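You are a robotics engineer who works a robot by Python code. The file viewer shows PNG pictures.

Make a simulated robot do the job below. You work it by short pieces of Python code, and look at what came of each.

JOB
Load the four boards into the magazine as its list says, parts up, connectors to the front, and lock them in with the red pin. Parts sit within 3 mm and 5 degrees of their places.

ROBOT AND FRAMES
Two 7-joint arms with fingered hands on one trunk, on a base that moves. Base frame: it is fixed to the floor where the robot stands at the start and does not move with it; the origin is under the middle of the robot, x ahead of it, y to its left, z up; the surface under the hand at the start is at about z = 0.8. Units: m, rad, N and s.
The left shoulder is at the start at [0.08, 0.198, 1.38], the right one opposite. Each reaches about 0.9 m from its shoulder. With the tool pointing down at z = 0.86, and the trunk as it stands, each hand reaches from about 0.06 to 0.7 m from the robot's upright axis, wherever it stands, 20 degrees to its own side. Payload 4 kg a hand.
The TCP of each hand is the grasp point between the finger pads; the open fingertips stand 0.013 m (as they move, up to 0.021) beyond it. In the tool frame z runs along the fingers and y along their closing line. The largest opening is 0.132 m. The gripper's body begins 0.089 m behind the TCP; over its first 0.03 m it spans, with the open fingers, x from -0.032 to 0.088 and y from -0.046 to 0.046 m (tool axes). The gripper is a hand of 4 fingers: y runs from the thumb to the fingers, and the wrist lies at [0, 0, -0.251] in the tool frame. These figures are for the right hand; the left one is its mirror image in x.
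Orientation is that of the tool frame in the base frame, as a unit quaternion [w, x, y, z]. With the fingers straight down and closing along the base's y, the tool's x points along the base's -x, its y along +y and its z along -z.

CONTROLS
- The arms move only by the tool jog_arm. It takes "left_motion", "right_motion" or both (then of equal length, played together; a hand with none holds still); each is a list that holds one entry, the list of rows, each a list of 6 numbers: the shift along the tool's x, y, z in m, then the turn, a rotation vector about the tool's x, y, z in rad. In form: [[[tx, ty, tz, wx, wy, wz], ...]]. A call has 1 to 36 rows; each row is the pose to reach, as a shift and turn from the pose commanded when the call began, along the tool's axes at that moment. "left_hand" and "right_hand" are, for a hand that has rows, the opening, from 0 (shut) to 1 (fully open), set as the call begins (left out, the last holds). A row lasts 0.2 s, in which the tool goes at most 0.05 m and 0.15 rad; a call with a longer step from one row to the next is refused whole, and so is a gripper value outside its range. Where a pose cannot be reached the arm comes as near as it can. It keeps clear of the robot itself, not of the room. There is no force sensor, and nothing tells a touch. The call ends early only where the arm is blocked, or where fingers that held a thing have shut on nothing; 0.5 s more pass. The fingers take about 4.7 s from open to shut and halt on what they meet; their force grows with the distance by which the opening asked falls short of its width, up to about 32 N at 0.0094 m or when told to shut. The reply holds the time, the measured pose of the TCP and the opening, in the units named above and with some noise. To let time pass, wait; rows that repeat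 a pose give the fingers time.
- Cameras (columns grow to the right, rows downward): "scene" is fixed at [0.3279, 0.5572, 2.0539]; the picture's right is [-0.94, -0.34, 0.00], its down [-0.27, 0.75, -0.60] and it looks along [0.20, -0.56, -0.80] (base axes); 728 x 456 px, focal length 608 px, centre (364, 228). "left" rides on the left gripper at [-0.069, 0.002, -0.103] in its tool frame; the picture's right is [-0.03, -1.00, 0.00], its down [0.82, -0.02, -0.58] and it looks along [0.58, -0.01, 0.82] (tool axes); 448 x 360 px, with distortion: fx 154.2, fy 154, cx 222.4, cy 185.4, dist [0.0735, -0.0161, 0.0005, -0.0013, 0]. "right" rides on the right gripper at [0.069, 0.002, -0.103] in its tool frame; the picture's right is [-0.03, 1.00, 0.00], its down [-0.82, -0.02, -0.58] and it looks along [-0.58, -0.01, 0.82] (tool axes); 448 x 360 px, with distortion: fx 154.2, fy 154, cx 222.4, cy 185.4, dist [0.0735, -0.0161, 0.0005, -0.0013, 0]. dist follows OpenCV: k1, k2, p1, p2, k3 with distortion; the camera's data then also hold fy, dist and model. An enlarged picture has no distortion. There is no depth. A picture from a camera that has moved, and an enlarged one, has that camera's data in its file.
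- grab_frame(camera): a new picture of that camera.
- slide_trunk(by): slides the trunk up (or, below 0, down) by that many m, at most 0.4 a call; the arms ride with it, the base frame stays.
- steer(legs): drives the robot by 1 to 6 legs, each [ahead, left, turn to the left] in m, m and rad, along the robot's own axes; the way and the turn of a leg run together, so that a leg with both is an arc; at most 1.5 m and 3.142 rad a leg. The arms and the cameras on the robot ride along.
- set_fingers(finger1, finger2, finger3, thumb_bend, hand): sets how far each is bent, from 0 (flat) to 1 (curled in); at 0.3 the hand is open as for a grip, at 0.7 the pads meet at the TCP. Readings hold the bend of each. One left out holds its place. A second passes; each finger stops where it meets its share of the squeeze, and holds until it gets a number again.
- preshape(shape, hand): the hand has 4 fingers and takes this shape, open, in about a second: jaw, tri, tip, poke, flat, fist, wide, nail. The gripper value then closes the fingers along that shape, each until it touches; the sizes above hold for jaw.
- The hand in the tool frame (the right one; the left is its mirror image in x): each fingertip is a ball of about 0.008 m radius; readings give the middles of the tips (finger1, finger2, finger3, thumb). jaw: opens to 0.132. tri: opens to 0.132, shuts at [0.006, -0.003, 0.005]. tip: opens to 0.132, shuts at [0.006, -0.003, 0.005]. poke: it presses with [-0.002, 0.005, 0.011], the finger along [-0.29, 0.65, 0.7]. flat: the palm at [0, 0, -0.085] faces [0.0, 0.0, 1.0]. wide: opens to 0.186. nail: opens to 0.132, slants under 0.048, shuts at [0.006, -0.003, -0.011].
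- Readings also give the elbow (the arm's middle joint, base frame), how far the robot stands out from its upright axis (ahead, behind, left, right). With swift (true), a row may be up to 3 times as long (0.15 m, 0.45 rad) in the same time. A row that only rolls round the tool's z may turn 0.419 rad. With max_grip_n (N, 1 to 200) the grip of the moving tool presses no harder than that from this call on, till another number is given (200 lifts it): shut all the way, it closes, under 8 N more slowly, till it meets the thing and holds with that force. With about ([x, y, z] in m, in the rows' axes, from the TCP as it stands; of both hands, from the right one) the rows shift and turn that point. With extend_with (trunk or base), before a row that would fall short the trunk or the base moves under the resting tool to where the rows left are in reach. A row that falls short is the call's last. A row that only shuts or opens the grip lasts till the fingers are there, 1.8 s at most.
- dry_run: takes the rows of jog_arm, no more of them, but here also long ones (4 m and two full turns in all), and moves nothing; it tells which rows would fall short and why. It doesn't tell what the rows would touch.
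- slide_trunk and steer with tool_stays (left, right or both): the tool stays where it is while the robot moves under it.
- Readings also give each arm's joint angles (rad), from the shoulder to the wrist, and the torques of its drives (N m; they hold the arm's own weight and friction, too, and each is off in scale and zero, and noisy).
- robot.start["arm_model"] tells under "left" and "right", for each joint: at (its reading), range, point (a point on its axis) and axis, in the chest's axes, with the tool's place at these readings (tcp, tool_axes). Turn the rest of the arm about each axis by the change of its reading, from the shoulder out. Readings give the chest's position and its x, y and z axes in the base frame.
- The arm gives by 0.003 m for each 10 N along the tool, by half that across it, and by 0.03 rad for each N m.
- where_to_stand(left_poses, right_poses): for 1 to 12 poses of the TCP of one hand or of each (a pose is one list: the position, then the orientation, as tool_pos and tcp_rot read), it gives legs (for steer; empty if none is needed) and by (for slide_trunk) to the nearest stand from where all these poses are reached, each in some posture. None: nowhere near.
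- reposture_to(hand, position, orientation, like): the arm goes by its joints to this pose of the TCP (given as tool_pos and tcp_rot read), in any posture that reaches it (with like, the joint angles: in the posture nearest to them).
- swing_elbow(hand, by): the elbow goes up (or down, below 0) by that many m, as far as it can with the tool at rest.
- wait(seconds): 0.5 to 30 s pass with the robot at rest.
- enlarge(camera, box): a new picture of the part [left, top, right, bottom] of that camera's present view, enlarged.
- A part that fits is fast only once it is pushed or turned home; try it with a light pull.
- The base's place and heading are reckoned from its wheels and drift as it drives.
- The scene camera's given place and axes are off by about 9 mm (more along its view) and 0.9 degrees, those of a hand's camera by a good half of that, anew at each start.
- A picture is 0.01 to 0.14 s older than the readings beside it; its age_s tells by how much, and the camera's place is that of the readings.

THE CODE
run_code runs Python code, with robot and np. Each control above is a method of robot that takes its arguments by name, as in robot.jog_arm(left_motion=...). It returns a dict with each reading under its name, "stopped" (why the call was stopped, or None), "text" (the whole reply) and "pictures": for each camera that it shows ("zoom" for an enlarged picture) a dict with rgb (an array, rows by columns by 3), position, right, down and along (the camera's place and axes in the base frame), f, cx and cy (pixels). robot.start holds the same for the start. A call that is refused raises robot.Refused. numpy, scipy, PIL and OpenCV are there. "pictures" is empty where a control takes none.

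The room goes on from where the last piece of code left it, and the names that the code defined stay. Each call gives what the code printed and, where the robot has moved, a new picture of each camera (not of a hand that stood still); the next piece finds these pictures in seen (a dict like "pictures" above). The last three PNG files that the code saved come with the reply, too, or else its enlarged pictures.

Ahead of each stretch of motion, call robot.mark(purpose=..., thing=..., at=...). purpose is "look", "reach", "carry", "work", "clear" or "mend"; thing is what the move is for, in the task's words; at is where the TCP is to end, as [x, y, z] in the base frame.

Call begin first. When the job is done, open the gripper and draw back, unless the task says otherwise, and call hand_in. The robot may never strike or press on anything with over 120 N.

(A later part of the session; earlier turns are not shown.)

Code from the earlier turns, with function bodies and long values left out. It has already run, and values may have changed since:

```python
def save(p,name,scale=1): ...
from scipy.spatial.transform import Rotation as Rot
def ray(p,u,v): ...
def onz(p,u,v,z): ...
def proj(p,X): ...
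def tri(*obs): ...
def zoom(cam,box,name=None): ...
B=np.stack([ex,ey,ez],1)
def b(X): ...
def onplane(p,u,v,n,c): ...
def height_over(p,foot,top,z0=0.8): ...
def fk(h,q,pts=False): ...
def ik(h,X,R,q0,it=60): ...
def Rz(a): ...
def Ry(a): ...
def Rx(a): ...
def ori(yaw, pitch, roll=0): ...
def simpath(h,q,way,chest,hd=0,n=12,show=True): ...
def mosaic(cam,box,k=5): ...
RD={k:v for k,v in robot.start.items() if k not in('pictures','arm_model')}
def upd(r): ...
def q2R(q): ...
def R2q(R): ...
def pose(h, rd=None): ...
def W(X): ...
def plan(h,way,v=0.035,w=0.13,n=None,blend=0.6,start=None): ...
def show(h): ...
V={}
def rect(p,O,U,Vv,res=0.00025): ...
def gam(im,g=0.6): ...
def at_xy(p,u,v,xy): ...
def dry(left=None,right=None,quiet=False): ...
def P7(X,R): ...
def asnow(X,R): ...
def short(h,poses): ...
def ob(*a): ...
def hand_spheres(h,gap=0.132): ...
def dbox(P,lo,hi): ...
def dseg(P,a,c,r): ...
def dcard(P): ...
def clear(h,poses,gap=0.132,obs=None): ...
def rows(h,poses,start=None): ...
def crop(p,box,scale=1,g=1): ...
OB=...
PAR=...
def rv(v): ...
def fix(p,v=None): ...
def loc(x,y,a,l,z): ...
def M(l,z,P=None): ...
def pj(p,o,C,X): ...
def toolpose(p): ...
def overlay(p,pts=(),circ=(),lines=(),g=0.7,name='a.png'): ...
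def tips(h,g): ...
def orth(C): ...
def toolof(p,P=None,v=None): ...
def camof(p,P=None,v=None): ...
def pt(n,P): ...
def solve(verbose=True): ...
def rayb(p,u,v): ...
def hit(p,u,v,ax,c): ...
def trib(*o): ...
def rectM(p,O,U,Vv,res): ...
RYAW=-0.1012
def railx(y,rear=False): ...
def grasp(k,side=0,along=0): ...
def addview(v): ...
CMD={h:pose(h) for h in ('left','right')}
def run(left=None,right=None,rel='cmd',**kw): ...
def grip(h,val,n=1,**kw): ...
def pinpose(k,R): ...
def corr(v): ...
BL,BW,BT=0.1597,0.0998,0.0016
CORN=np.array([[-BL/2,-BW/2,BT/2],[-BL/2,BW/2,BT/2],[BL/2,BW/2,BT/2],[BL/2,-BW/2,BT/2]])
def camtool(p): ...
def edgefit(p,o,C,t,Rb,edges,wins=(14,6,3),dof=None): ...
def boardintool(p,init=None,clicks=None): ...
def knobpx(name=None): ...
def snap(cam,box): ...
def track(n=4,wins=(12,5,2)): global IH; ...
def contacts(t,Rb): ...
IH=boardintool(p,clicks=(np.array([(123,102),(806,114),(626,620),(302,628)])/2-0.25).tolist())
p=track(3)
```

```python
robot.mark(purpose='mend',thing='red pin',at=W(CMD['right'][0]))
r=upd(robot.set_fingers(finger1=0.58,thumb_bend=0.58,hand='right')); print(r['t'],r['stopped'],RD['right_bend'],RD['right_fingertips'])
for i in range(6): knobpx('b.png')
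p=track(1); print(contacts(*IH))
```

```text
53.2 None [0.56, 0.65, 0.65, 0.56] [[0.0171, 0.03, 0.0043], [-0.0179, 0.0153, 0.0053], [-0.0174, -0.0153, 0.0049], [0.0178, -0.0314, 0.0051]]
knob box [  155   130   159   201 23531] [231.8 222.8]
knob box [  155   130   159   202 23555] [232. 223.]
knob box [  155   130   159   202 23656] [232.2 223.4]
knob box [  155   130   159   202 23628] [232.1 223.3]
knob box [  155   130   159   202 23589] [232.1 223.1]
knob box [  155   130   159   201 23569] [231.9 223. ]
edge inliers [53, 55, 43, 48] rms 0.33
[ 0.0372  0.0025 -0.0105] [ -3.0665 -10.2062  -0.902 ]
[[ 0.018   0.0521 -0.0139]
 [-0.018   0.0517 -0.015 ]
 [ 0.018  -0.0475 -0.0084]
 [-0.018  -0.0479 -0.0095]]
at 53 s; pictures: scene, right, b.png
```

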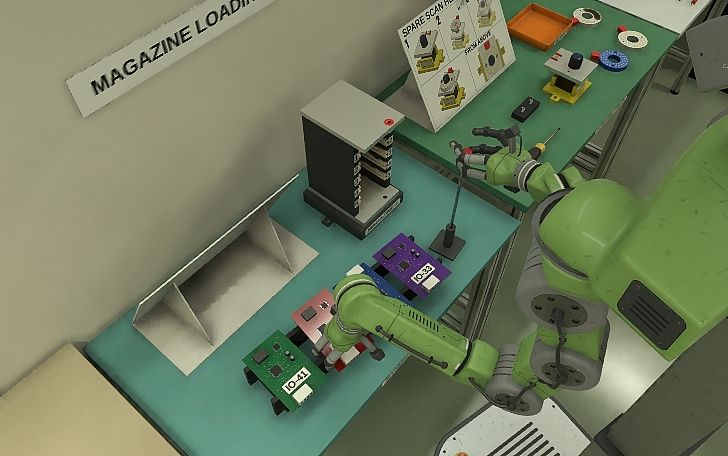

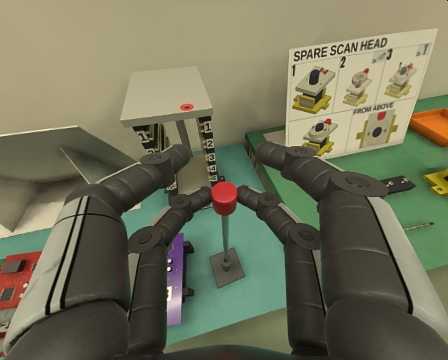

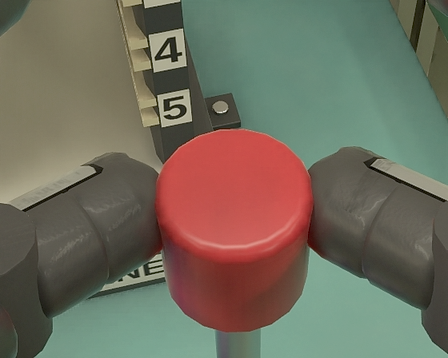

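```python
def slotz(k): return PAR['z1']-(k-1)*PAR['pit']
def hold(c,Rw,ih=None):
    t,Rb=ih or IH; R=Rw@Rb.T; return (np.array(c)-R@t,R)
def inslot(k,depth,ih=None): return hold(M((depth-BL/2,0),slotz(k)),rv([0,0,PAR['ma']]),ih)
X,R=CMD['left']; c=X+R@IH[0]
w1=hold(c+[-0.006,0,0.035],Rz(-7)@Ry(-6)); w2=hold((0.60,0.07,1.045),Rz(-2))
print(inslot(1,-0.01)[0],inslot(1,0.05)[0])
print(short('left',plan('left',[w1,w2,(inslot(1,-0.01)[0]+[0,0.17,0],inslot(1,0)[1])])))
robot.mark(purpose='carry',thing='red board IO-17',at=W(inslot(1,0.05)[0]))
r=run(plan('left',[w1+(0.012,),w2+(0.03,)],start=CMD['left']))
p=track(2); print(contacts(*IH)); knobpx();knobpx()
```

```text
[ 0.5937 -0.1229  1.0491] [ 0.6537 -0.1226  1.0491]
OK
t 56.3 stopped: None
left tcp [0.5642 0.0725 1.0334] z [ 0.034   0.0521 -0.9981] y [-0.0316 -0.9981 -0.0532] gap 0.084 q [0.042, -0.363, 1.407, 1.047, 1.759, 2.88, 0.405] elbow [0.27 0.12 1.17]
   meas-cmd [ 0.0009 -0.0015 -0.    ] [-0.0014 -0.0008 -0.0077] tips [ 0.0477  0.0054  0.0494  0.0063 -0.0481  0.0056 -0.0533  0.0065] tq [0.92, 9.08, 13.18, 4.58, -0.09, -0.06, 0.16]
edge inliers [58, 54, 43, 49] rms 0.3
[ 0.0373  0.0026 -0.0104] [ -3.0214 -10.2886  -0.931 ]
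edge inliers [58, 54, 43, 49] rms 0.3
[ 0.0373  0.0026 -0.0104] [ -2.9959 -10.2833  -0.9178]
[[ 0.018   0.0522 -0.0137]
 [-0.018   0.0518 -0.0147]
 [ 0.018  -0.0474 -0.0083]
 [-0.018  -0.0478 -0.0094]]
knob box [  155   130   159   201 23456] [232.3 222.8]
knob box [  155   130   159   202 23495] [232.3 222.9]
at 56 s; pictures: scene, left, 396_zoom.png, 397_zoom.png, 398_zoom.png
```

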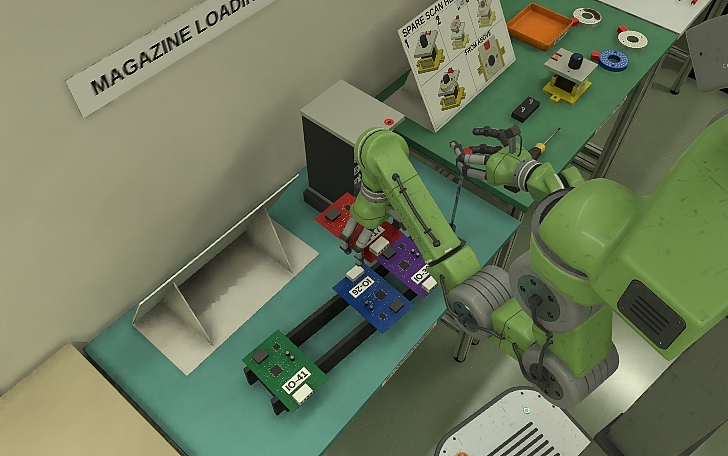

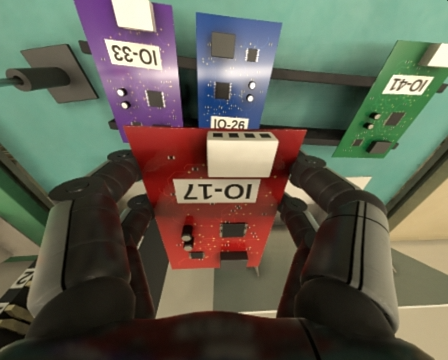

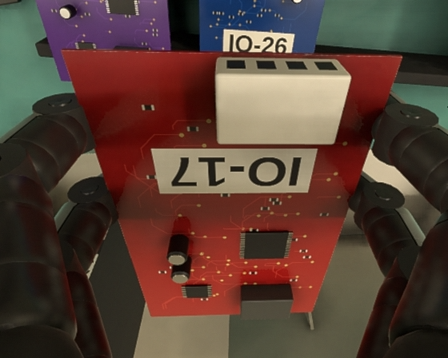

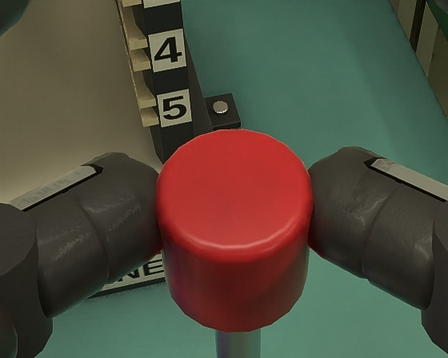

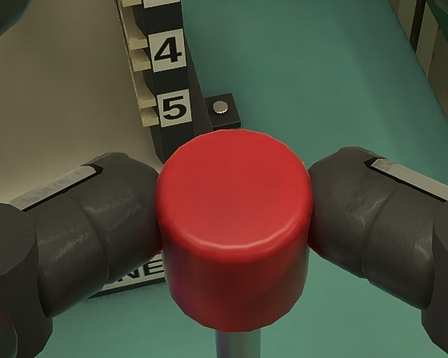

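```python
park=pinpose((0.57,-0.42,1.31),ori(-38,72,-180))
pr=plan('right',[pinpose((0.5134,-0.171,1.185),Rx(0.3)@ori(-12,72,-180))+(0.016,),pinpose((0.52,-0.20,1.225),ori(-16,72,-180))+(0.025,),park+(0.028,)],start=CMD['right'],blend=0.7)
pl=plan('left',[hold((0.615,-0.10,1.06),Rz(0))+(0.025,),inslot(1,-0.012)+(0.015,)],start=CMD['left'],blend=0.7)
print(len(pr),len(pl)); n0=9; N=max(len(pr),n0+len(pl)); pl=[CMD['left']]*n0+pl; pl+=[pl[-1]]*(N-len(pl)); pr+=[pr[-1]]*(N-len(pr))
r=run(pl,pr); knobpx()
V['L8']=mosaic('left',[100,100,350,340],5); save(gam(V['L8']['rgb'],0.55),'a.png'); IH=boardintool(V['L8'],IH)
V['S8']=mosaic('scene',[310,110,455,240],5); save(gam(V['S8']['rgb'],0.6),'b.png',1.6)
```

```text
17 12
t 61.3 stopped: None
left tcp [ 0.5913 -0.1236  1.0495] z [ 0.0286  0.0541 -0.9981] y [ 0.0111 -0.9985 -0.0538] gap 0.084 q [-0.346, 0.204, 1.035, 0.817, 1.784, 2.854, 0.859] elbow [0.34 0.03 1.19]
   meas-cmd [-0.0003 -0.0008  0.0002] [ 0.0003  0.001  -0.0051] tips [ 0.0477  0.0054  0.0494  0.0063 -0.0481  0.0056 -0.0533  0.0065] tq [0.66, 14.42, 13.42, 5.0, -0.17, -0.03, 0.12]
right tcp [ 0.5687 -0.422   1.3274] z [ 0.7481 -0.5917 -0.3006] y [-0.6213 -0.7835 -0.0039] gap 0.0464 q [-0.15, -0.316, 1.367, 1.538, 2.089, 1.679, -1.784] elbow [ 0.19 -0.25  1.16]
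   meas-cmd [-0.0022 -0.0014 -0.0005] [-0.0024 -0.0094 -0.0072] tips [ 0.031   0.0048  0.0153  0.0053 -0.0153  0.0049 -0.0314  0.0051] tq [-0.31, 8.43, 12.52, 4.67, -0.48, -1.25, 0.08]
knob box [  155   130   159   201 24840] [232.  225.2]
edge inliers [60, 53, 41, 48] rms 0.3
board in tool [ 0.0372  0.0024 -0.0106] roll,pitch,yaw [ -3.0958 -10.4205  -0.9046] contact z at x=+-.018: [-0.011, -0.012]
at 61 s; pictures: scene, right, left, a.png, b.png
```

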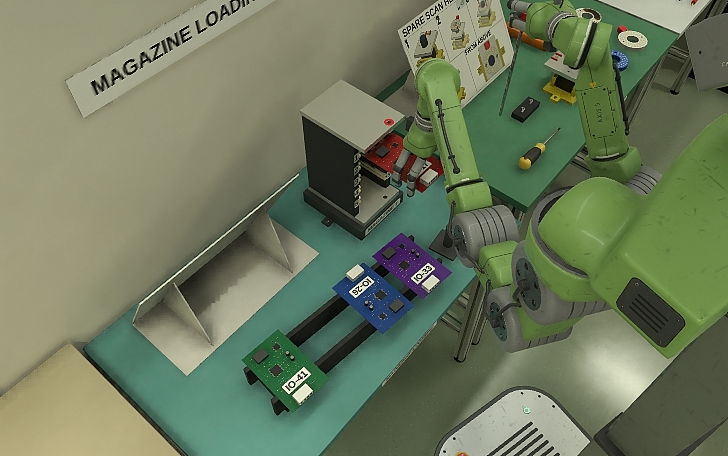

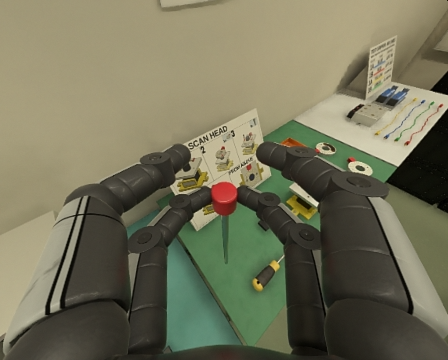

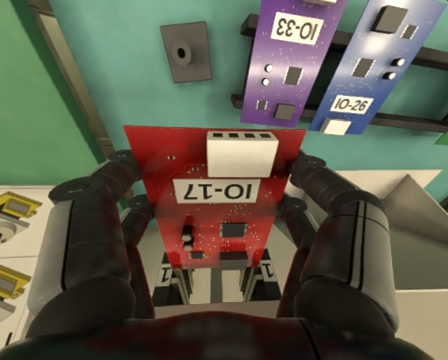

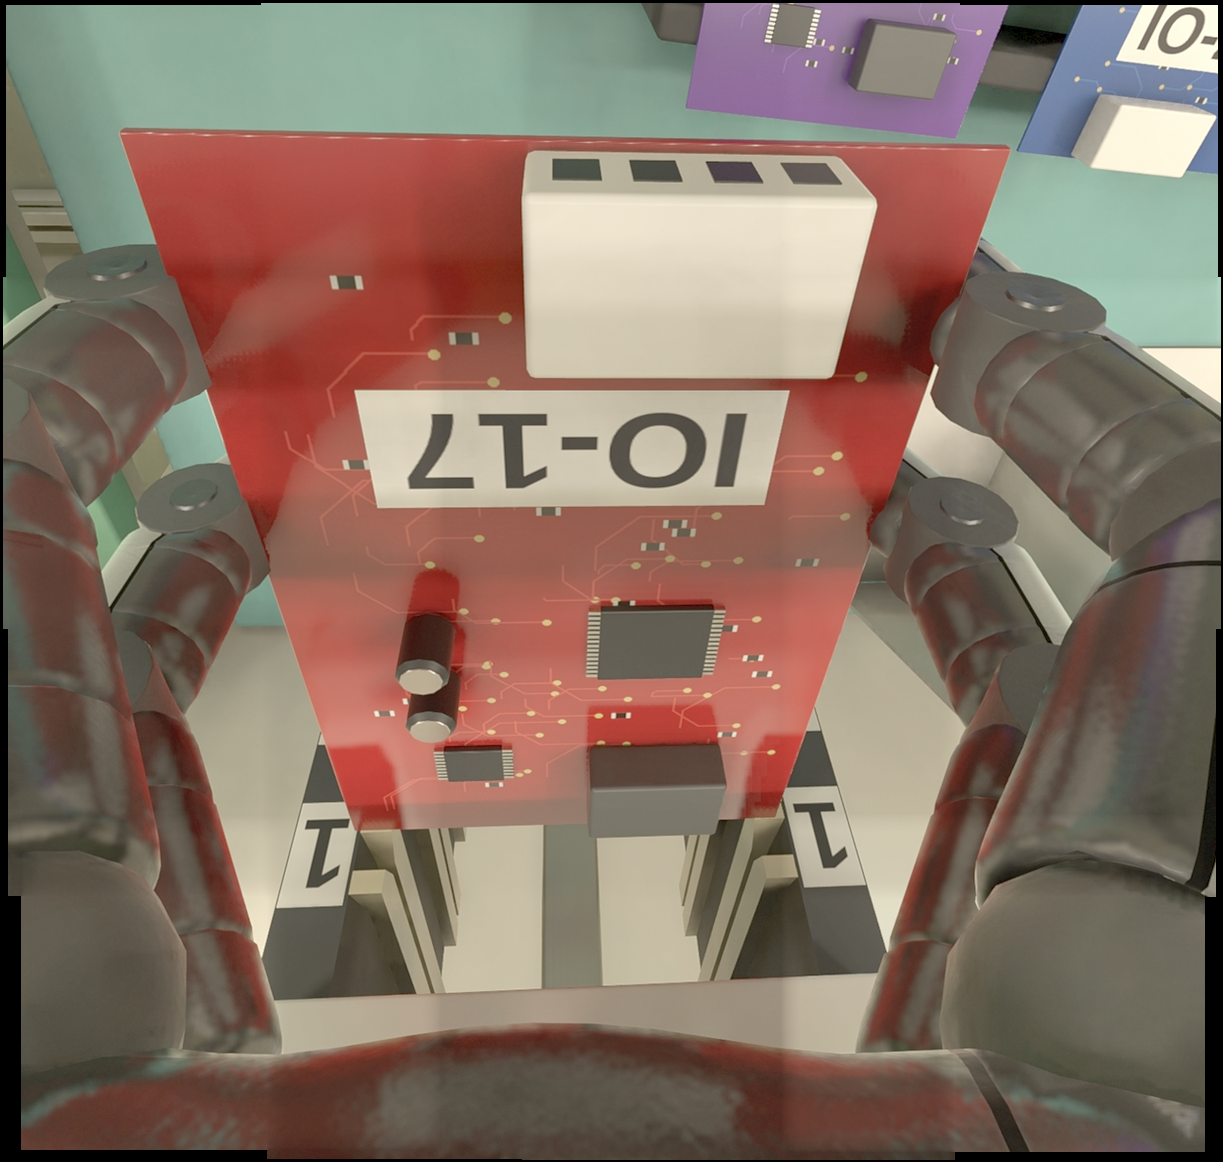

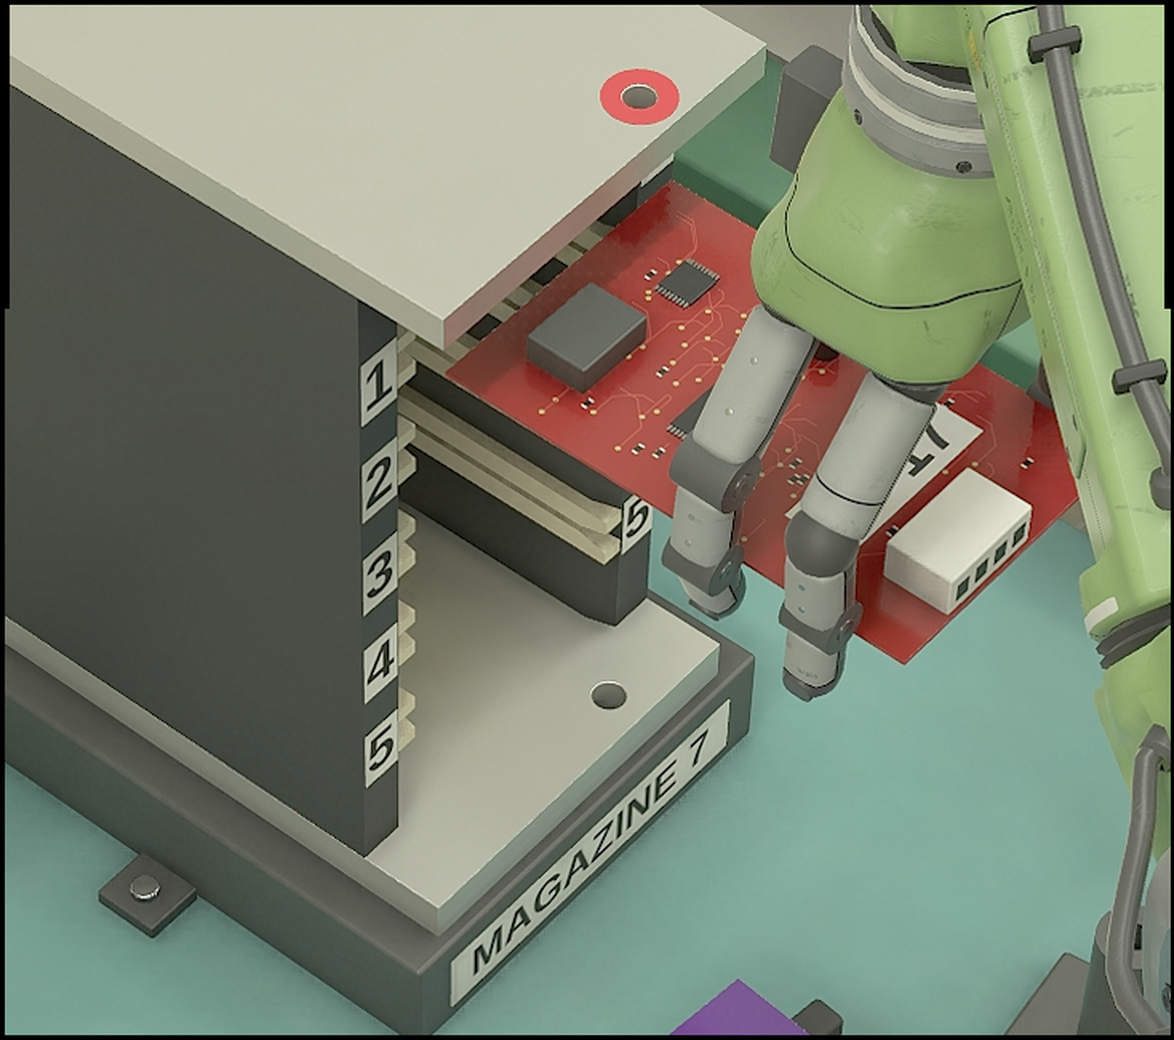

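```python
OB['L8']=dict(R1_OB=(303,802),R1_IT=(343,906),R1_OT=(276,908),L1_IB=(783,788),L1_OB=(836,786),L1_OT=(866,885),L1_IT=(799,888),P_FR=(686,107),P_FL=(957,138),B_FR=(1019,150)); addview('L8'); solve()
def boardworld(v,ih=None):
    t,Rb=ih or IH; X,R=toolof(V[v],None,v); return X+R@t,R@Rb
def report(c,Rw,k):
    Q=rv([0,0,PAR['ma']]); O=M((0,0),slotz(k))
    print('corners NR NL FL FR (mm, slot frame)\n',(((c+(CORN*[1,1,0])@Rw.T)-O)@Q*1e3).round(1),'angles',np.degrees(Rot.from_matrix(Q.T@Rw).as_rotvec()).round(2))
c,Rw=boardworld('L8'); report(c,Rw,1)
s8=fix('S8'); print(proj(s8,(c+CORN@Rw.T)@B.T)*1.6)
```

```text
cost 223.7768891968397
S1 rms 0.92 [('R3_IB', [-1.0, 3.2])] [0 0 0 0 0 0]
R0 rms 0.81 [] [ 0.0002 -0.0002 -0.0008  0.0004  0.0018 -0.0009]
L0 rms 0.57 [] [ 0.0002 -0.0004  0.      0.0011 -0.0004 -0.0016]
R1 rms 1.09 [('L2_IB', [-1.6, -3.0])] [-0.0009 -0.      0.0007  0.     -0.0004  0.0027]
L1 rms 0.53 [] [ 0.0004  0.0006 -0.0001 -0.0001 -0.0004  0.0009]
L3 rms 0.36 [] [ 0.      0.     -0.0002 -0.0005 -0.0005 -0.0006]
L2 rms 0.35 [] [ 0.0005  0.0011  0.0005 -0.     -0.0008  0.001 ]
R2 rms 0.97 [('F_FL', [-3.5, 0.1])] [-0.0002 -0.0001  0.0001  0.0006  0.0012 -0.0016]
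LF rms 2.52 [('tl0', [4.0, 3.3]), ('tl2', [3.5, 0.1])] [0 0 0 0 0 0]
RF rms 1.19 [] [0 0 0 0 0 0]
L4 rms 0.44 [] [-0.0007 -0.0002  0.0004 -0.0002 -0.0005  0.0008]
R4 rms 1.2 [('R2_IT', [-0.2, -3.9]), ('R2_OT', [-0.7, -4.5])] [ 0.0002 -0.0005  0.     -0.0007  0.0008  0.0001]
L8 rms 1.62 [('L1_IT', [4.3, -1.4])] [ 0.0002 -0.0003 -0.0007  0.0001 -0.0018 -0.0013]
bz=0.8705(0.4), bL=0.1597(0.1), bW=0.0998(0.1), Gx=0.5606(0.4), Gy=0.3458(0.4), Ga=-0.0685(1.4), Rx=0.5477(0.4), Ry=0.2213(0.3), Ra=-0.1201(1.3), Bx=0.5347(0.3), By=0.0969(0.3), Ba=-0.0862(1.3), Px=0.5217(0.3), Py=-0.0274(0.3), Pa=-0.0861(1.4), mx=0.7203(0.4), my=-0.1249(0.3), ma=0.0052(1.3), hw=0.0697(0.1), xf=-0.0296(0.2), xb=0.1598(0.3), zb=0.8542(0.5), zt=1.1109(0.4), hx=-0.0157(0.2), hy=-0.0301(0.1), z1=1.0608(0.4), pit=0.0400(0.0), lh=0.0117(0.0), li=0.0542(0.1), lo=0.0695(0.1), kx=0.7392(0.5), kyl=0.4774(0.8), kyr=0.0570(0.4), kz=0.8025(0.7), ka=0.0050(1.5), ox=-0.0013(0.5), oy=0.0004(0.8), oa=0.0107(1.2), scene0=0.0052(1.4), scene1=0.0108(1.5), scene2=0.0049(1.0), scene3=-0.0004(1.1), scene4=0.0020(1.0), scene5=-0.0048(0.9), left0=0.0028(0.3), left1=0.0005(0.3), left2=0.0018(0.4), left3=-0.0087(1.0), left4=-0.0070(0.9), left5=-0.0012(1.1), right0=-0.0019(0.2), right1=0.0011(0.2), right2=0.0094(0.4), right3=-0.0039(1.0), right4=0.0017(1.0), right5=0.0031(1.2)
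corners NR NL FL FR (mm, slot frame)
 [[-172.1  -50.5   -0.5]
 [-171.4   49.3   -0.8]
 [ -11.7   48.1   -0.2]
 [ -12.5  -51.7    0. ]] angles [-0.17 -0.2  -0.44]
[[1124.1304  451.733 ]
 [ 902.3465  663.6116]
 [ 443.3565  373.6349]
 [ 670.3263  180.5972]]
at 61 s; pictures: none, as the robot has not moved
```

```python
def uncorr(P_,v):
    X,R=P_; d=np.array([PAR[f'{v}_{i}'] for i in range(6)]); return (X-d[:3],rv(d[3:]).T@R)
def run_from(v,way,**kw):
    h=V[v]['cam']; st=toolof(V[v],None,v); Xc,Rc=CMD[h]; D=Rc@st[1].T
    pp=[(X-st[0]+Xc,D@R) for X,R in plan(h,way,start=st,blend=kw.pop('blend',0.4))]
    return run(**{h:pp},**kw)
robot.mark(purpose='carry',thing='red board IO-17',at=W(inslot(1,0.055)[0]))
r=run_from('L8',[inslot(1,-0.004)+(0.008,),inslot(1,0.015)+(0.008,),inslot(1,0.055)+(0.012,)])
V['L9']=mosaic('left',[100,100,350,340],4); save(gam(V['L9']['rgb'],0.55),'a.png'); IH=boardintool(V['L9'],IH); report(*boardworld('L9'),1)
V['S9']=mosaic('scene',[310,110,455,240],5); save(gam(V['S9']['rgb'],0.6),'b.png',1.4)
```

```text
t 64.1 stopped: None
left tcp [ 0.6591 -0.1225  1.0507] z [ 0.0265  0.0538 -0.9982] y [ 0.0169 -0.9984 -0.0534] gap 0.084 q [-0.274, 0.501, 0.764, 0.707, 2.014, 2.599, 1.03] elbow [0.39 0.01 1.22]
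   meas-cmd [ 0.0005 -0.001   0.0009] [-0.003  -0.0007 -0.0067] tips [ 0.0477  0.0054  0.0494  0.0063 -0.0481  0.0056 -0.0533  0.0065] tq [0.72, 18.07, 13.69, 5.43, -0.13, 0.09, 0.1]
edge inliers [45, 13, 59, 11] rms 0.4
board in tool [ 0.0369  0.0024 -0.0093] roll,pitch,yaw [-2.998  -8.7958 -0.9194] contact z at x=+-.018: [-0.0103, -0.0123]
corners NR NL FL FR (mm, slot frame)
 [[-104.2  -49.9    2.4]
 [-104.5   49.9    2.3]
 [  55.2   50.5   -2.1]
 [  55.5  -49.3   -2. ]] angles [-0.01  1.58  0.19]
at 64 s; pictures: scene, left, a.png, b.png
```

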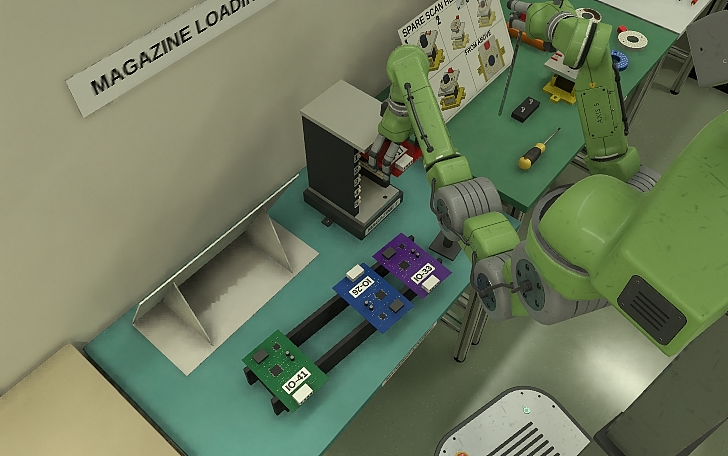

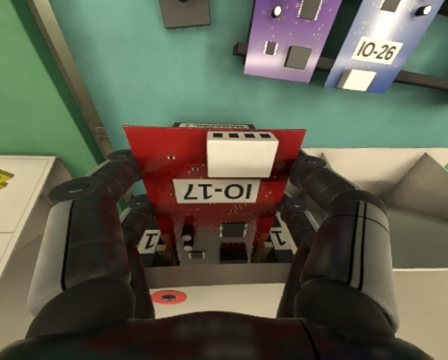

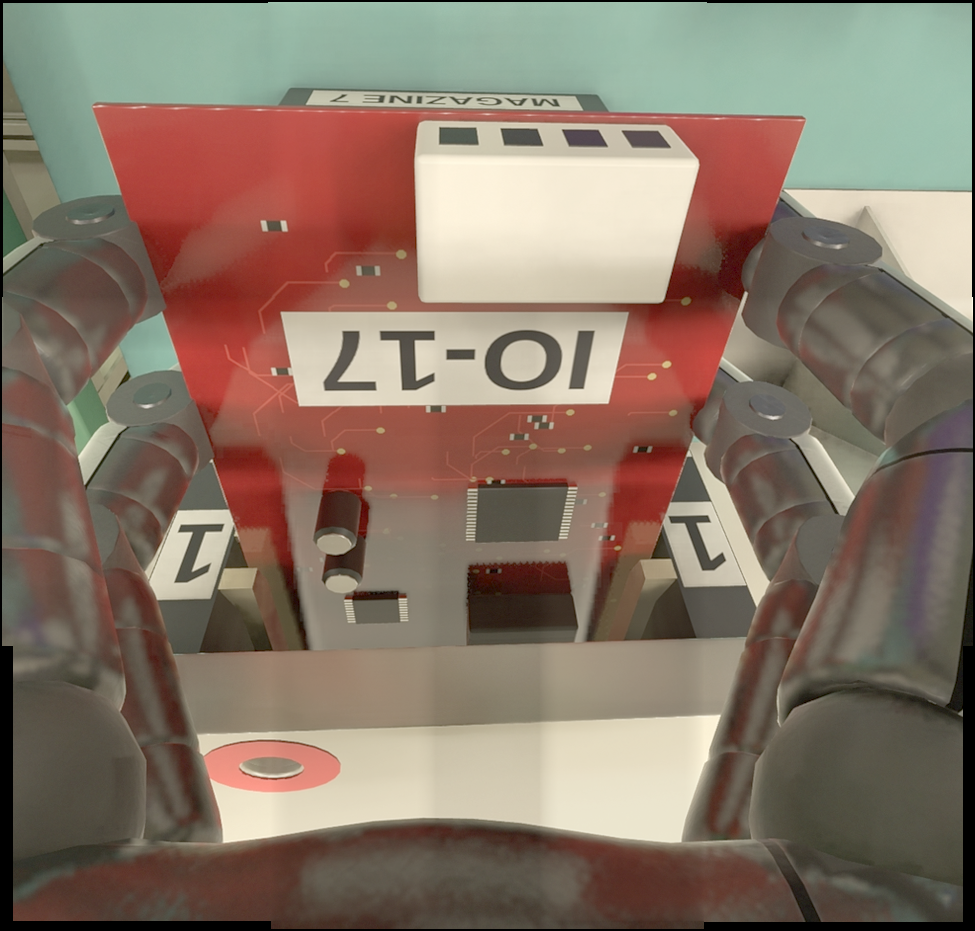

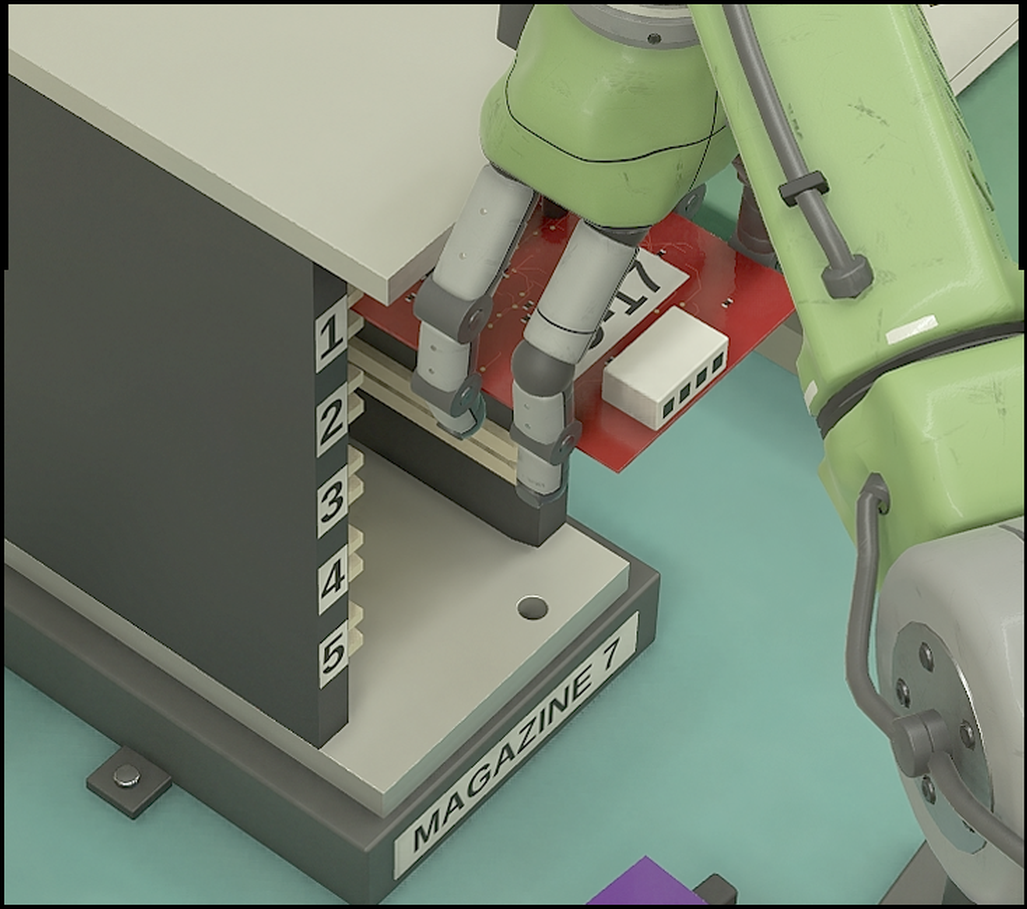

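```python
Q=rv([0,0,PAR['ma']]); O=M((0,0),0)
for v,uv in (('R2',(421,588)),('R4',(378,606)),('R0',(235,787))): print('stop',(hit(fix(v),*uv,2,PAR['zb'])-O)@Q)
t,Rb=boardintool(V['L5'],clicks=[(209,169),(1086,205),(812,752),(440,742)]); l5=fix(V['L5'],'tmp')
def onboard(p,u,v,ax,c,ih):
    o,d=rayb(p,u,v); o=ih[1].T@(o-ih[0]); d=ih[1].T@d; return o+d*(c-o[ax])/d[ax]
a=[onboard(l5,*uv,2,0.0008,(t,Rb)) for uv in [(600,196),(912,208)]]; print('connector foot',a,'top',onboard(l5,760,268,0,a[0][0],(t,Rb)))
robot.mark(purpose='clear',thing='red board IO-17',at=W(CMD['left'][0]))
r=grip('left',0.88,n=1)
save(gam(zoom('scene',[340,130,440,210])['rgb'],0.6),'b.png',1.4)
```

```text
stop [0.1496 0.0003 0.8542]
stop [0.1515 0.0007 0.8542]
stop [ 0.1509 -0.0003  0.8542]
clicks [ 0.0357 -0.0002  0.0055] [ 0.0887  0.2201 -0.9157]
edge inliers [60, 60, 41, 60] rms 0.28
board in tool [ 0.0355 -0.0001  0.0052] roll,pitch,yaw [ 0.0228  0.2733 -0.9614] contact z at x=+-.018: [0.0014, -0.0064]
connector foot [array([-0.0785, -0.0058,  0.0008]), array([-0.0786,  0.0301,  0.0008])] top [-0.0785  0.0114  0.014 ]
t 65.7 stopped: None
left tcp [ 0.6569 -0.1221  1.0507] z [ 0.0285  0.0542 -0.9981] y [ 0.017  -0.9984 -0.0537] gap 0.1164 q [-0.276, 0.497, 0.77, 0.709, 2.012, 2.601, 1.028] elbow [0.39 0.01 1.22]
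   meas-cmd [-0.0018 -0.0006  0.0009] [-0.0026 -0.0027 -0.0068] tips [ 0.0657  0.0056  0.066   0.0046 -0.0669  0.0059 -0.0655  0.005 ] tq [0.87, 16.95, 12.99, 5.13, -0.12, 0.04, 0.15]
at 66 s; pictures: scene, left, b.png
```

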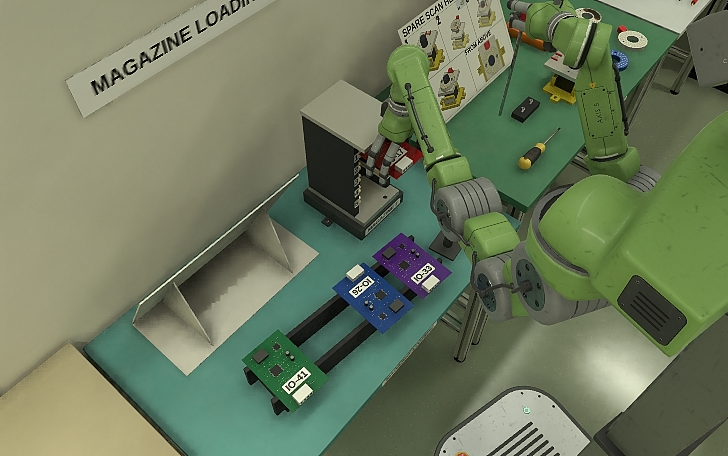

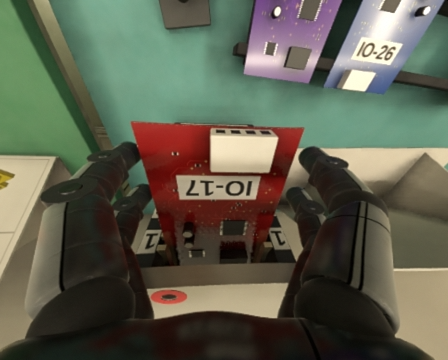

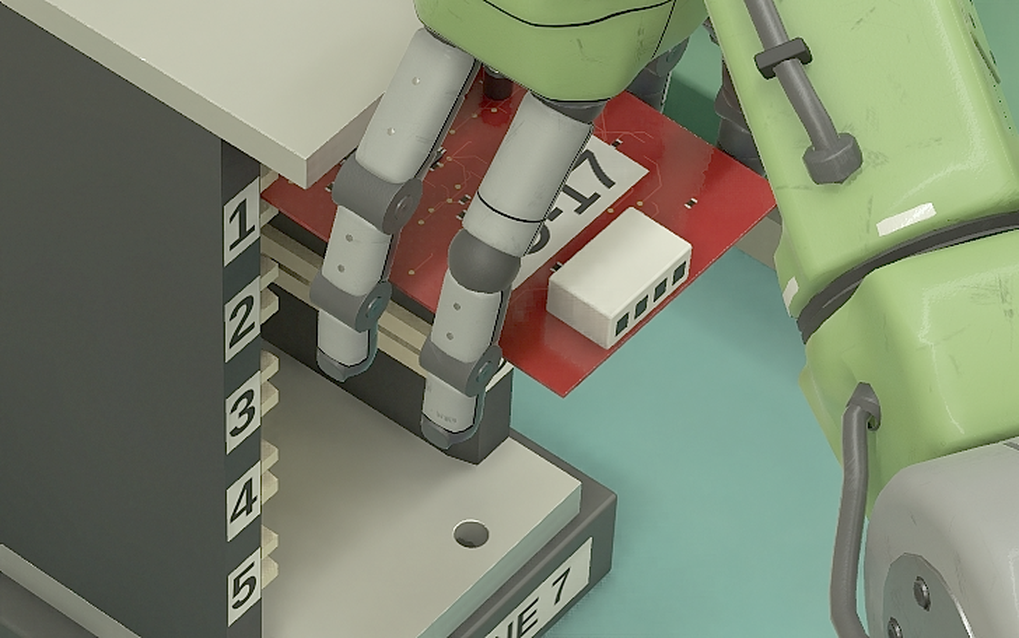

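```python
def hand_spheres(h,gap=0.132):
    s=1 if h=='right' else -1; g=gap/2+0.008; S_=[]
    yk=np.interp(gap,[0,0.059,0.088,0.107,0.132],[0.026,0.048,0.0585,0.064,0.073]); ym=np.interp(gap,[0,0.107,0.132],[0.046,0.0585,0.062])
    for x in (-0.018,0.018):
        for sy in (-1,1):
            ch_=np.array([(0.03,-0.09,0.0115),(ym,-0.051,0.0115),(yk,-0.018,0.0095),(g,0.005,0.008)])
            for a,c in zip(ch_[:-1],ch_[1:]):
                for t in np.linspace(0,1,9):
                    y,z,r=a*(1-t)+c*t; S_.append((x,sy*y,z,r))
    for z in np.arange(-0.103,-0.135,-0.01):
        for x in (-0.018,0,0.018):
            for y in (-0.031,-0.015,0,0.015,0.031): S_.append((x,y,z,0.015))
    for z in np.arange(-0.14,-0.2,-0.01): S_.append((0,0,z,0.036))
    for z in np.arange(-0.21,-0.27,-0.01): S_.append((0,0,z,0.046))
    S_+= [(s*0.073,0,-0.11,0.02),(s*0.05,0,-0.125,0.012)]
    for z in (-0.112,-0.125,-0.138): S_.append((-s*0.044,0,z,0.013))
    return np.array(S_)
def inM(P): return (P-M((0,0),0))@rv([0,0,PAR['ma']])
def dboard(P,k):
    Q_=(P-[PAR[k+'x'],PAR[k+'y'],0])@rv([0,0,PAR[k+'a']]); return np.minimum(dbox(Q_,(-0.08,-0.05,0.869),(0.08,0.05,0.8705)),dbox(Q_,(-0.079,-0.033,0.869),(0.079,0.033,0.885)))
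def dslot(P,k,depth):
    Q_=inM(P); z=slotz(k); return np.minimum(dbox(Q_,(depth-0.16,-0.05,z-0.004),(depth,0.05,z+0.001)),dbox(Q_,(depth-0.1585,-0.006,z),(depth-0.135,0.03,z+0.015)))
def drails(P):
    Q_=(P-[railx(0.159),0.159,0])@rv([0,0,RYAW]); return np.minimum(dbox(Q_,(-0.006,-0.257,0.8),(0.006,0.257,0.869)),dbox(Q_,(0.084,-0.257,0.8),(0.096,0.257,0.869)))
OBS={'top':lambda P:dbox(inM(P),(-0.03,-0.07,1.0985),(0.16,0.07,1.111)),
     'walls':lambda P:np.minimum(dbox(inM(P),(0,0.046,0.85),(0.16,0.07,1.1)),dbox(inM(P),(0,-0.07,0.85),(0.16,-0.046,1.1))),
     'foot':lambda P:dbox(inM(P),(-0.036,-0.085,0.8),(0.165,0.085,0.854)),'rails':drails,'card':lambda P:dcard(P+[0.017,0,0]),
     'holder':lambda P:dseg(P,(0.5134,-0.1703,0.8),(0.5134,-0.1703,0.87),0.013)}
def pusher(x,y,z,pitch,gap=0.1162,yaw=0):
    R=ori(np.degrees(PAR['ma'])+yaw,pitch,-180); return (M((x,y),z)-R@np.array([0.018,gap/2+0.008,0.005]),R)
z=slotz(1)
way=[pusher(-0.085,-0.066,z-0.010,14)+(0.025,),pusher(-0.128,-0.064,z-0.002,30)+(0.025,),pusher(-0.132,0.006,z+0.004,50)+(0.025,),pusher(-0.108,0.006,z+0.004,56)+(0.008,),pusher(-0.04,0.006,z+0.0065,57)+(0.012,),pusher(-0.0175,0.006,z+0.0065,57)+(0.006,)]
pl=plan('left',way,start=CMD['left'],blend=0.5); print(len(pl)); clear('left',pl,0.116); clear('left',pl[:11],0.116,{'board':lambda P:dslot(P,1,0.055)})
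robot.mark(purpose='work',thing='red board IO-17',at=W(way[-1][0]))
r=run(pl)
V['L10']=mosaic('left',[60,120,260,300],5); save(gam(V['L10']['rgb'],0.55),'a.png')
V['S10']=mosaic('scene',[320,110,440,190],6); save(gam(V['S10']['rgb'],0.6),'b.png',1.6); knobpx()
```

```text
22
left {'top': (0.008, 0), 'walls': (0.036, 21), 'foot': (0.175, 21), 'rails': (0.158, 10), 'card': (0.07, 21), 'holder': (0.155, 5)}
left {'board': (-0.003, 10)}
t 70.3 stopped: None
left tcp [ 0.688  -0.0525  1.0566] z [ 0.8406 -0.0036 -0.5417] y [-0.0038 -1.      0.0007] gap 0.1169 q [-0.319, -0.159, 0.559, 1.688, 2.22, 1.442, 1.682] elbow [0.23 0.1  1.07]
   meas-cmd [-0.0004  0.0005  0.0017] [-0.0007 -0.0035 -0.009 ] tips [ 0.0657  0.0056  0.066   0.0046 -0.0669  0.0059 -0.0655  0.005 ] tq [1.19, 8.48, 10.68, 5.3, -0.43, -0.76, 0.08]
knob box [  155   130   159   201 24860] [232.1 225.3]
at 70 s; pictures: scene, left, a.png, b.png
```

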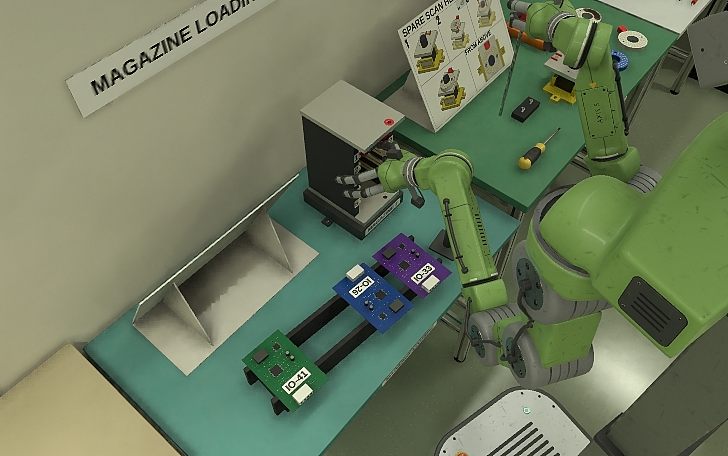

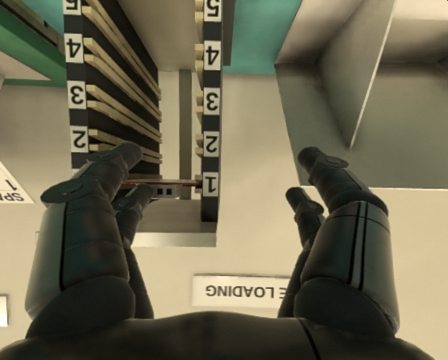

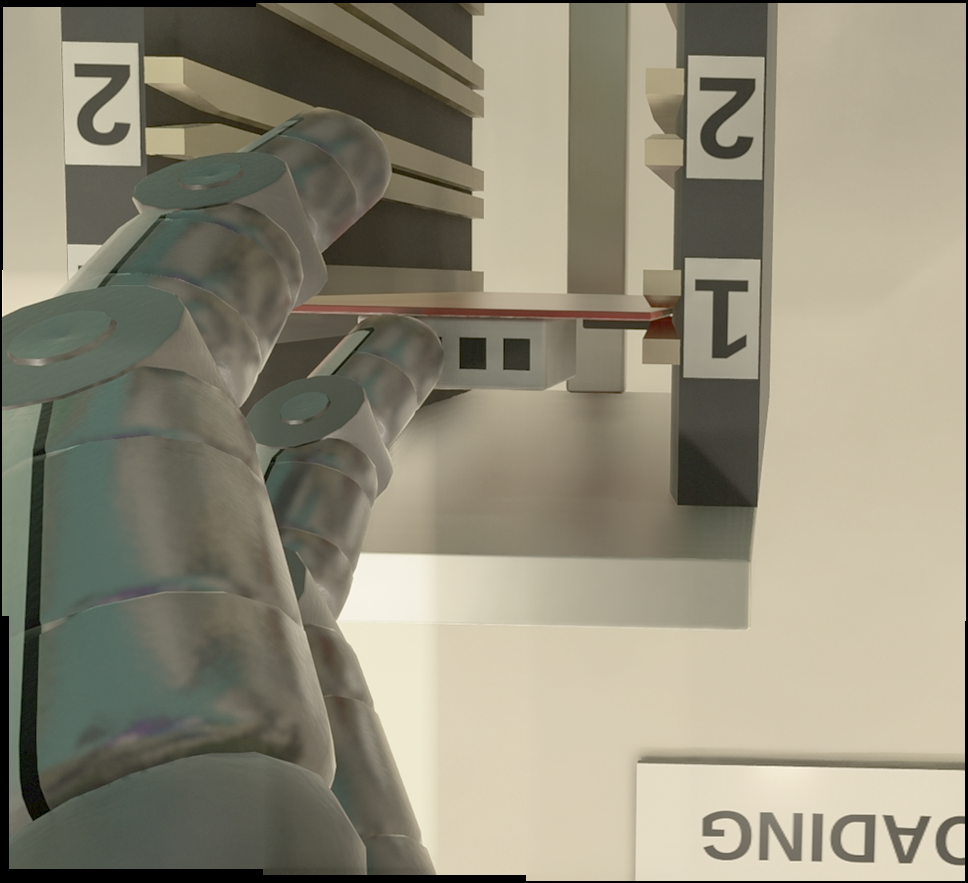

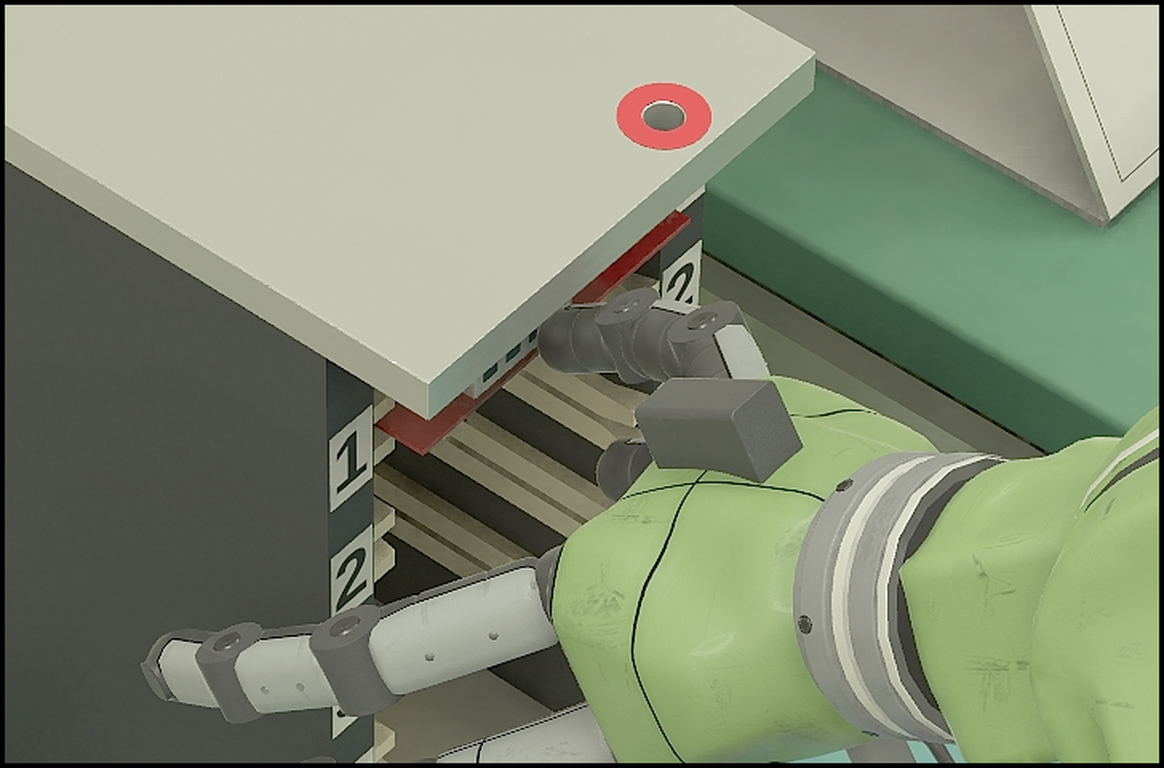

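```python
s10=fix('S10')
print([inM(hit(s10,u/1.6-0.2,v/1.6-0.2,2,slotz(1)+0.0001)) for u,v in [(424,453),(690,219)]])
print([inM(hit(s10,u/1.6-0.2,v/1.6-0.2,2,PAR['zt'])) for u,v in [(428,385),(816,55),(664,116)]])
OB['L10']=dict(L2_IB=(688,55),L2_OB=(764,57),L2_OT=(762,180),L2_IT=(686,178),L1_IB=(685,258),L1_OB=(760,260),L1_OT=(758,379),L1_IT=(684,377),R2_OB=(62,41),R2_IB=(138,42),R2_IT=(140,166),R2_OT=(65,164),T_FL=(747,628)); addview('L10'); solve(False)
print([PAR[f'L10_{i}'] for i in range(6)])
l10=fix('L10'); X,R=toolof(V['L10'],None,'L10'); print('ball',inM(X+R@[0.018,0.0661,0.005]))
for nm,obs in dict(barL=[(l10,625,391),(fix('R4'),395,603),(fix('R0'),254,789)],barR=[(l10,567,390),(fix('R4'),361,607),(fix('R0'),216,785)]).items():
    X_,e=trib(*obs); print(nm,inM(X_),e)
print(inM(hit(l10,596,392,2,PAR['zt']-0.012)))
save(np.hstack([gam(rectM(fix(v),(0.17,0.03,PAR['zb']),(0,-0.06,0),(-0.04,0,0),0.00012),0.6) for v in ('R0','R2','R4')]),'a.png')
```

```text
[array([-0.0114,  0.0495,  1.0609]), array([-0.0104, -0.0501,  1.0609])]
[array([-0.0293,  0.0697,  1.1109]), array([-0.0295, -0.0697,  1.1109]), array([-0.0154, -0.0309,  1.1109])]
cost 244.99636305610946
[-0.00034898441032541995, -0.000250457153762774, -0.0009319967551482551, -0.0003860304192377474, -0.00013259919907120557, -0.00027866230985559604]
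ball [-0.0187  0.0061  1.068 ]
barL [-0.108   0.0134  1.032 ] [0.0584, 0.0455, 0.0515]
barR [-0.1009  0.0116  1.0303] [0.0564, 0.0339, 0.0546]
[ 0.1555 -0.0006  1.0992]
at 70 s; pictures: a.png
```

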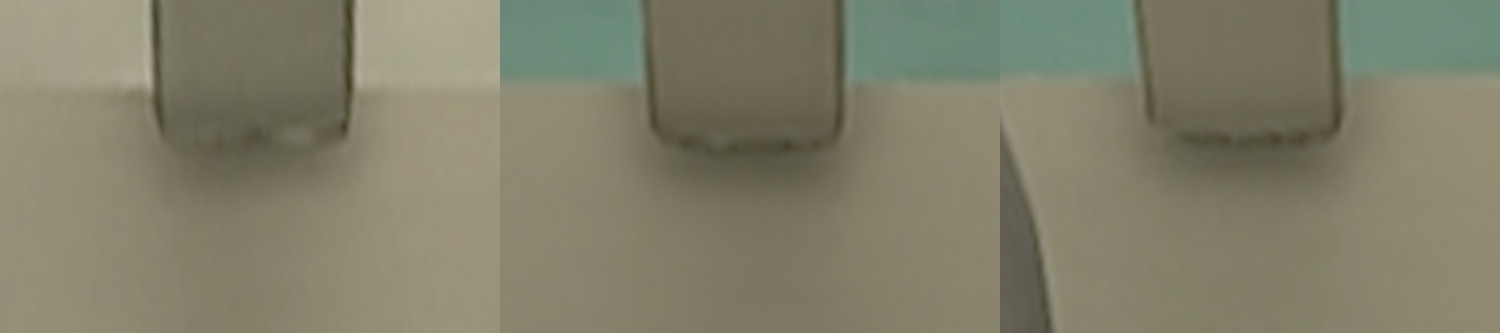

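```python
X,R=CMD['left']
r=run([(X+[0.0015,0,0],R),(X+[0.003,0,0],R)])
V['S11']=mosaic('scene',[320,110,440,190],6); save(gam(V['S11']['rgb'],0.6),'b.png',1.6)
def edgeview(v,k): return gam(rectM(fix(v),(0.005,0.06,slotz(k)+0.0001),(0,-0.12,0),(-0.025,0,0),0.0001),0.6)
save(np.vstack([edgeview('S10',1),edgeview('S11',1)]),'a.png')
```

```text
t 71.2 stopped: None
left tcp [ 0.6897 -0.0533  1.0555] z [ 0.8395 -0.0022 -0.5434] y [-0.0031 -1.     -0.0007] gap 0.1168 q [-0.316, -0.15, 0.555, 1.679, 2.225, 1.435, 1.682] elbow [0.24 0.1  1.07]
   meas-cmd [-0.0017 -0.0003  0.0006] [ 0.0007 -0.0015 -0.0083] tips [ 0.0657  0.0056  0.066   0.0046 -0.0669  0.0059 -0.0655  0.005 ] tq [1.02, 10.12, 10.83, 5.38, -0.48, -0.89, 0.19]
at 71 s; pictures: scene, b.png, a.png
```

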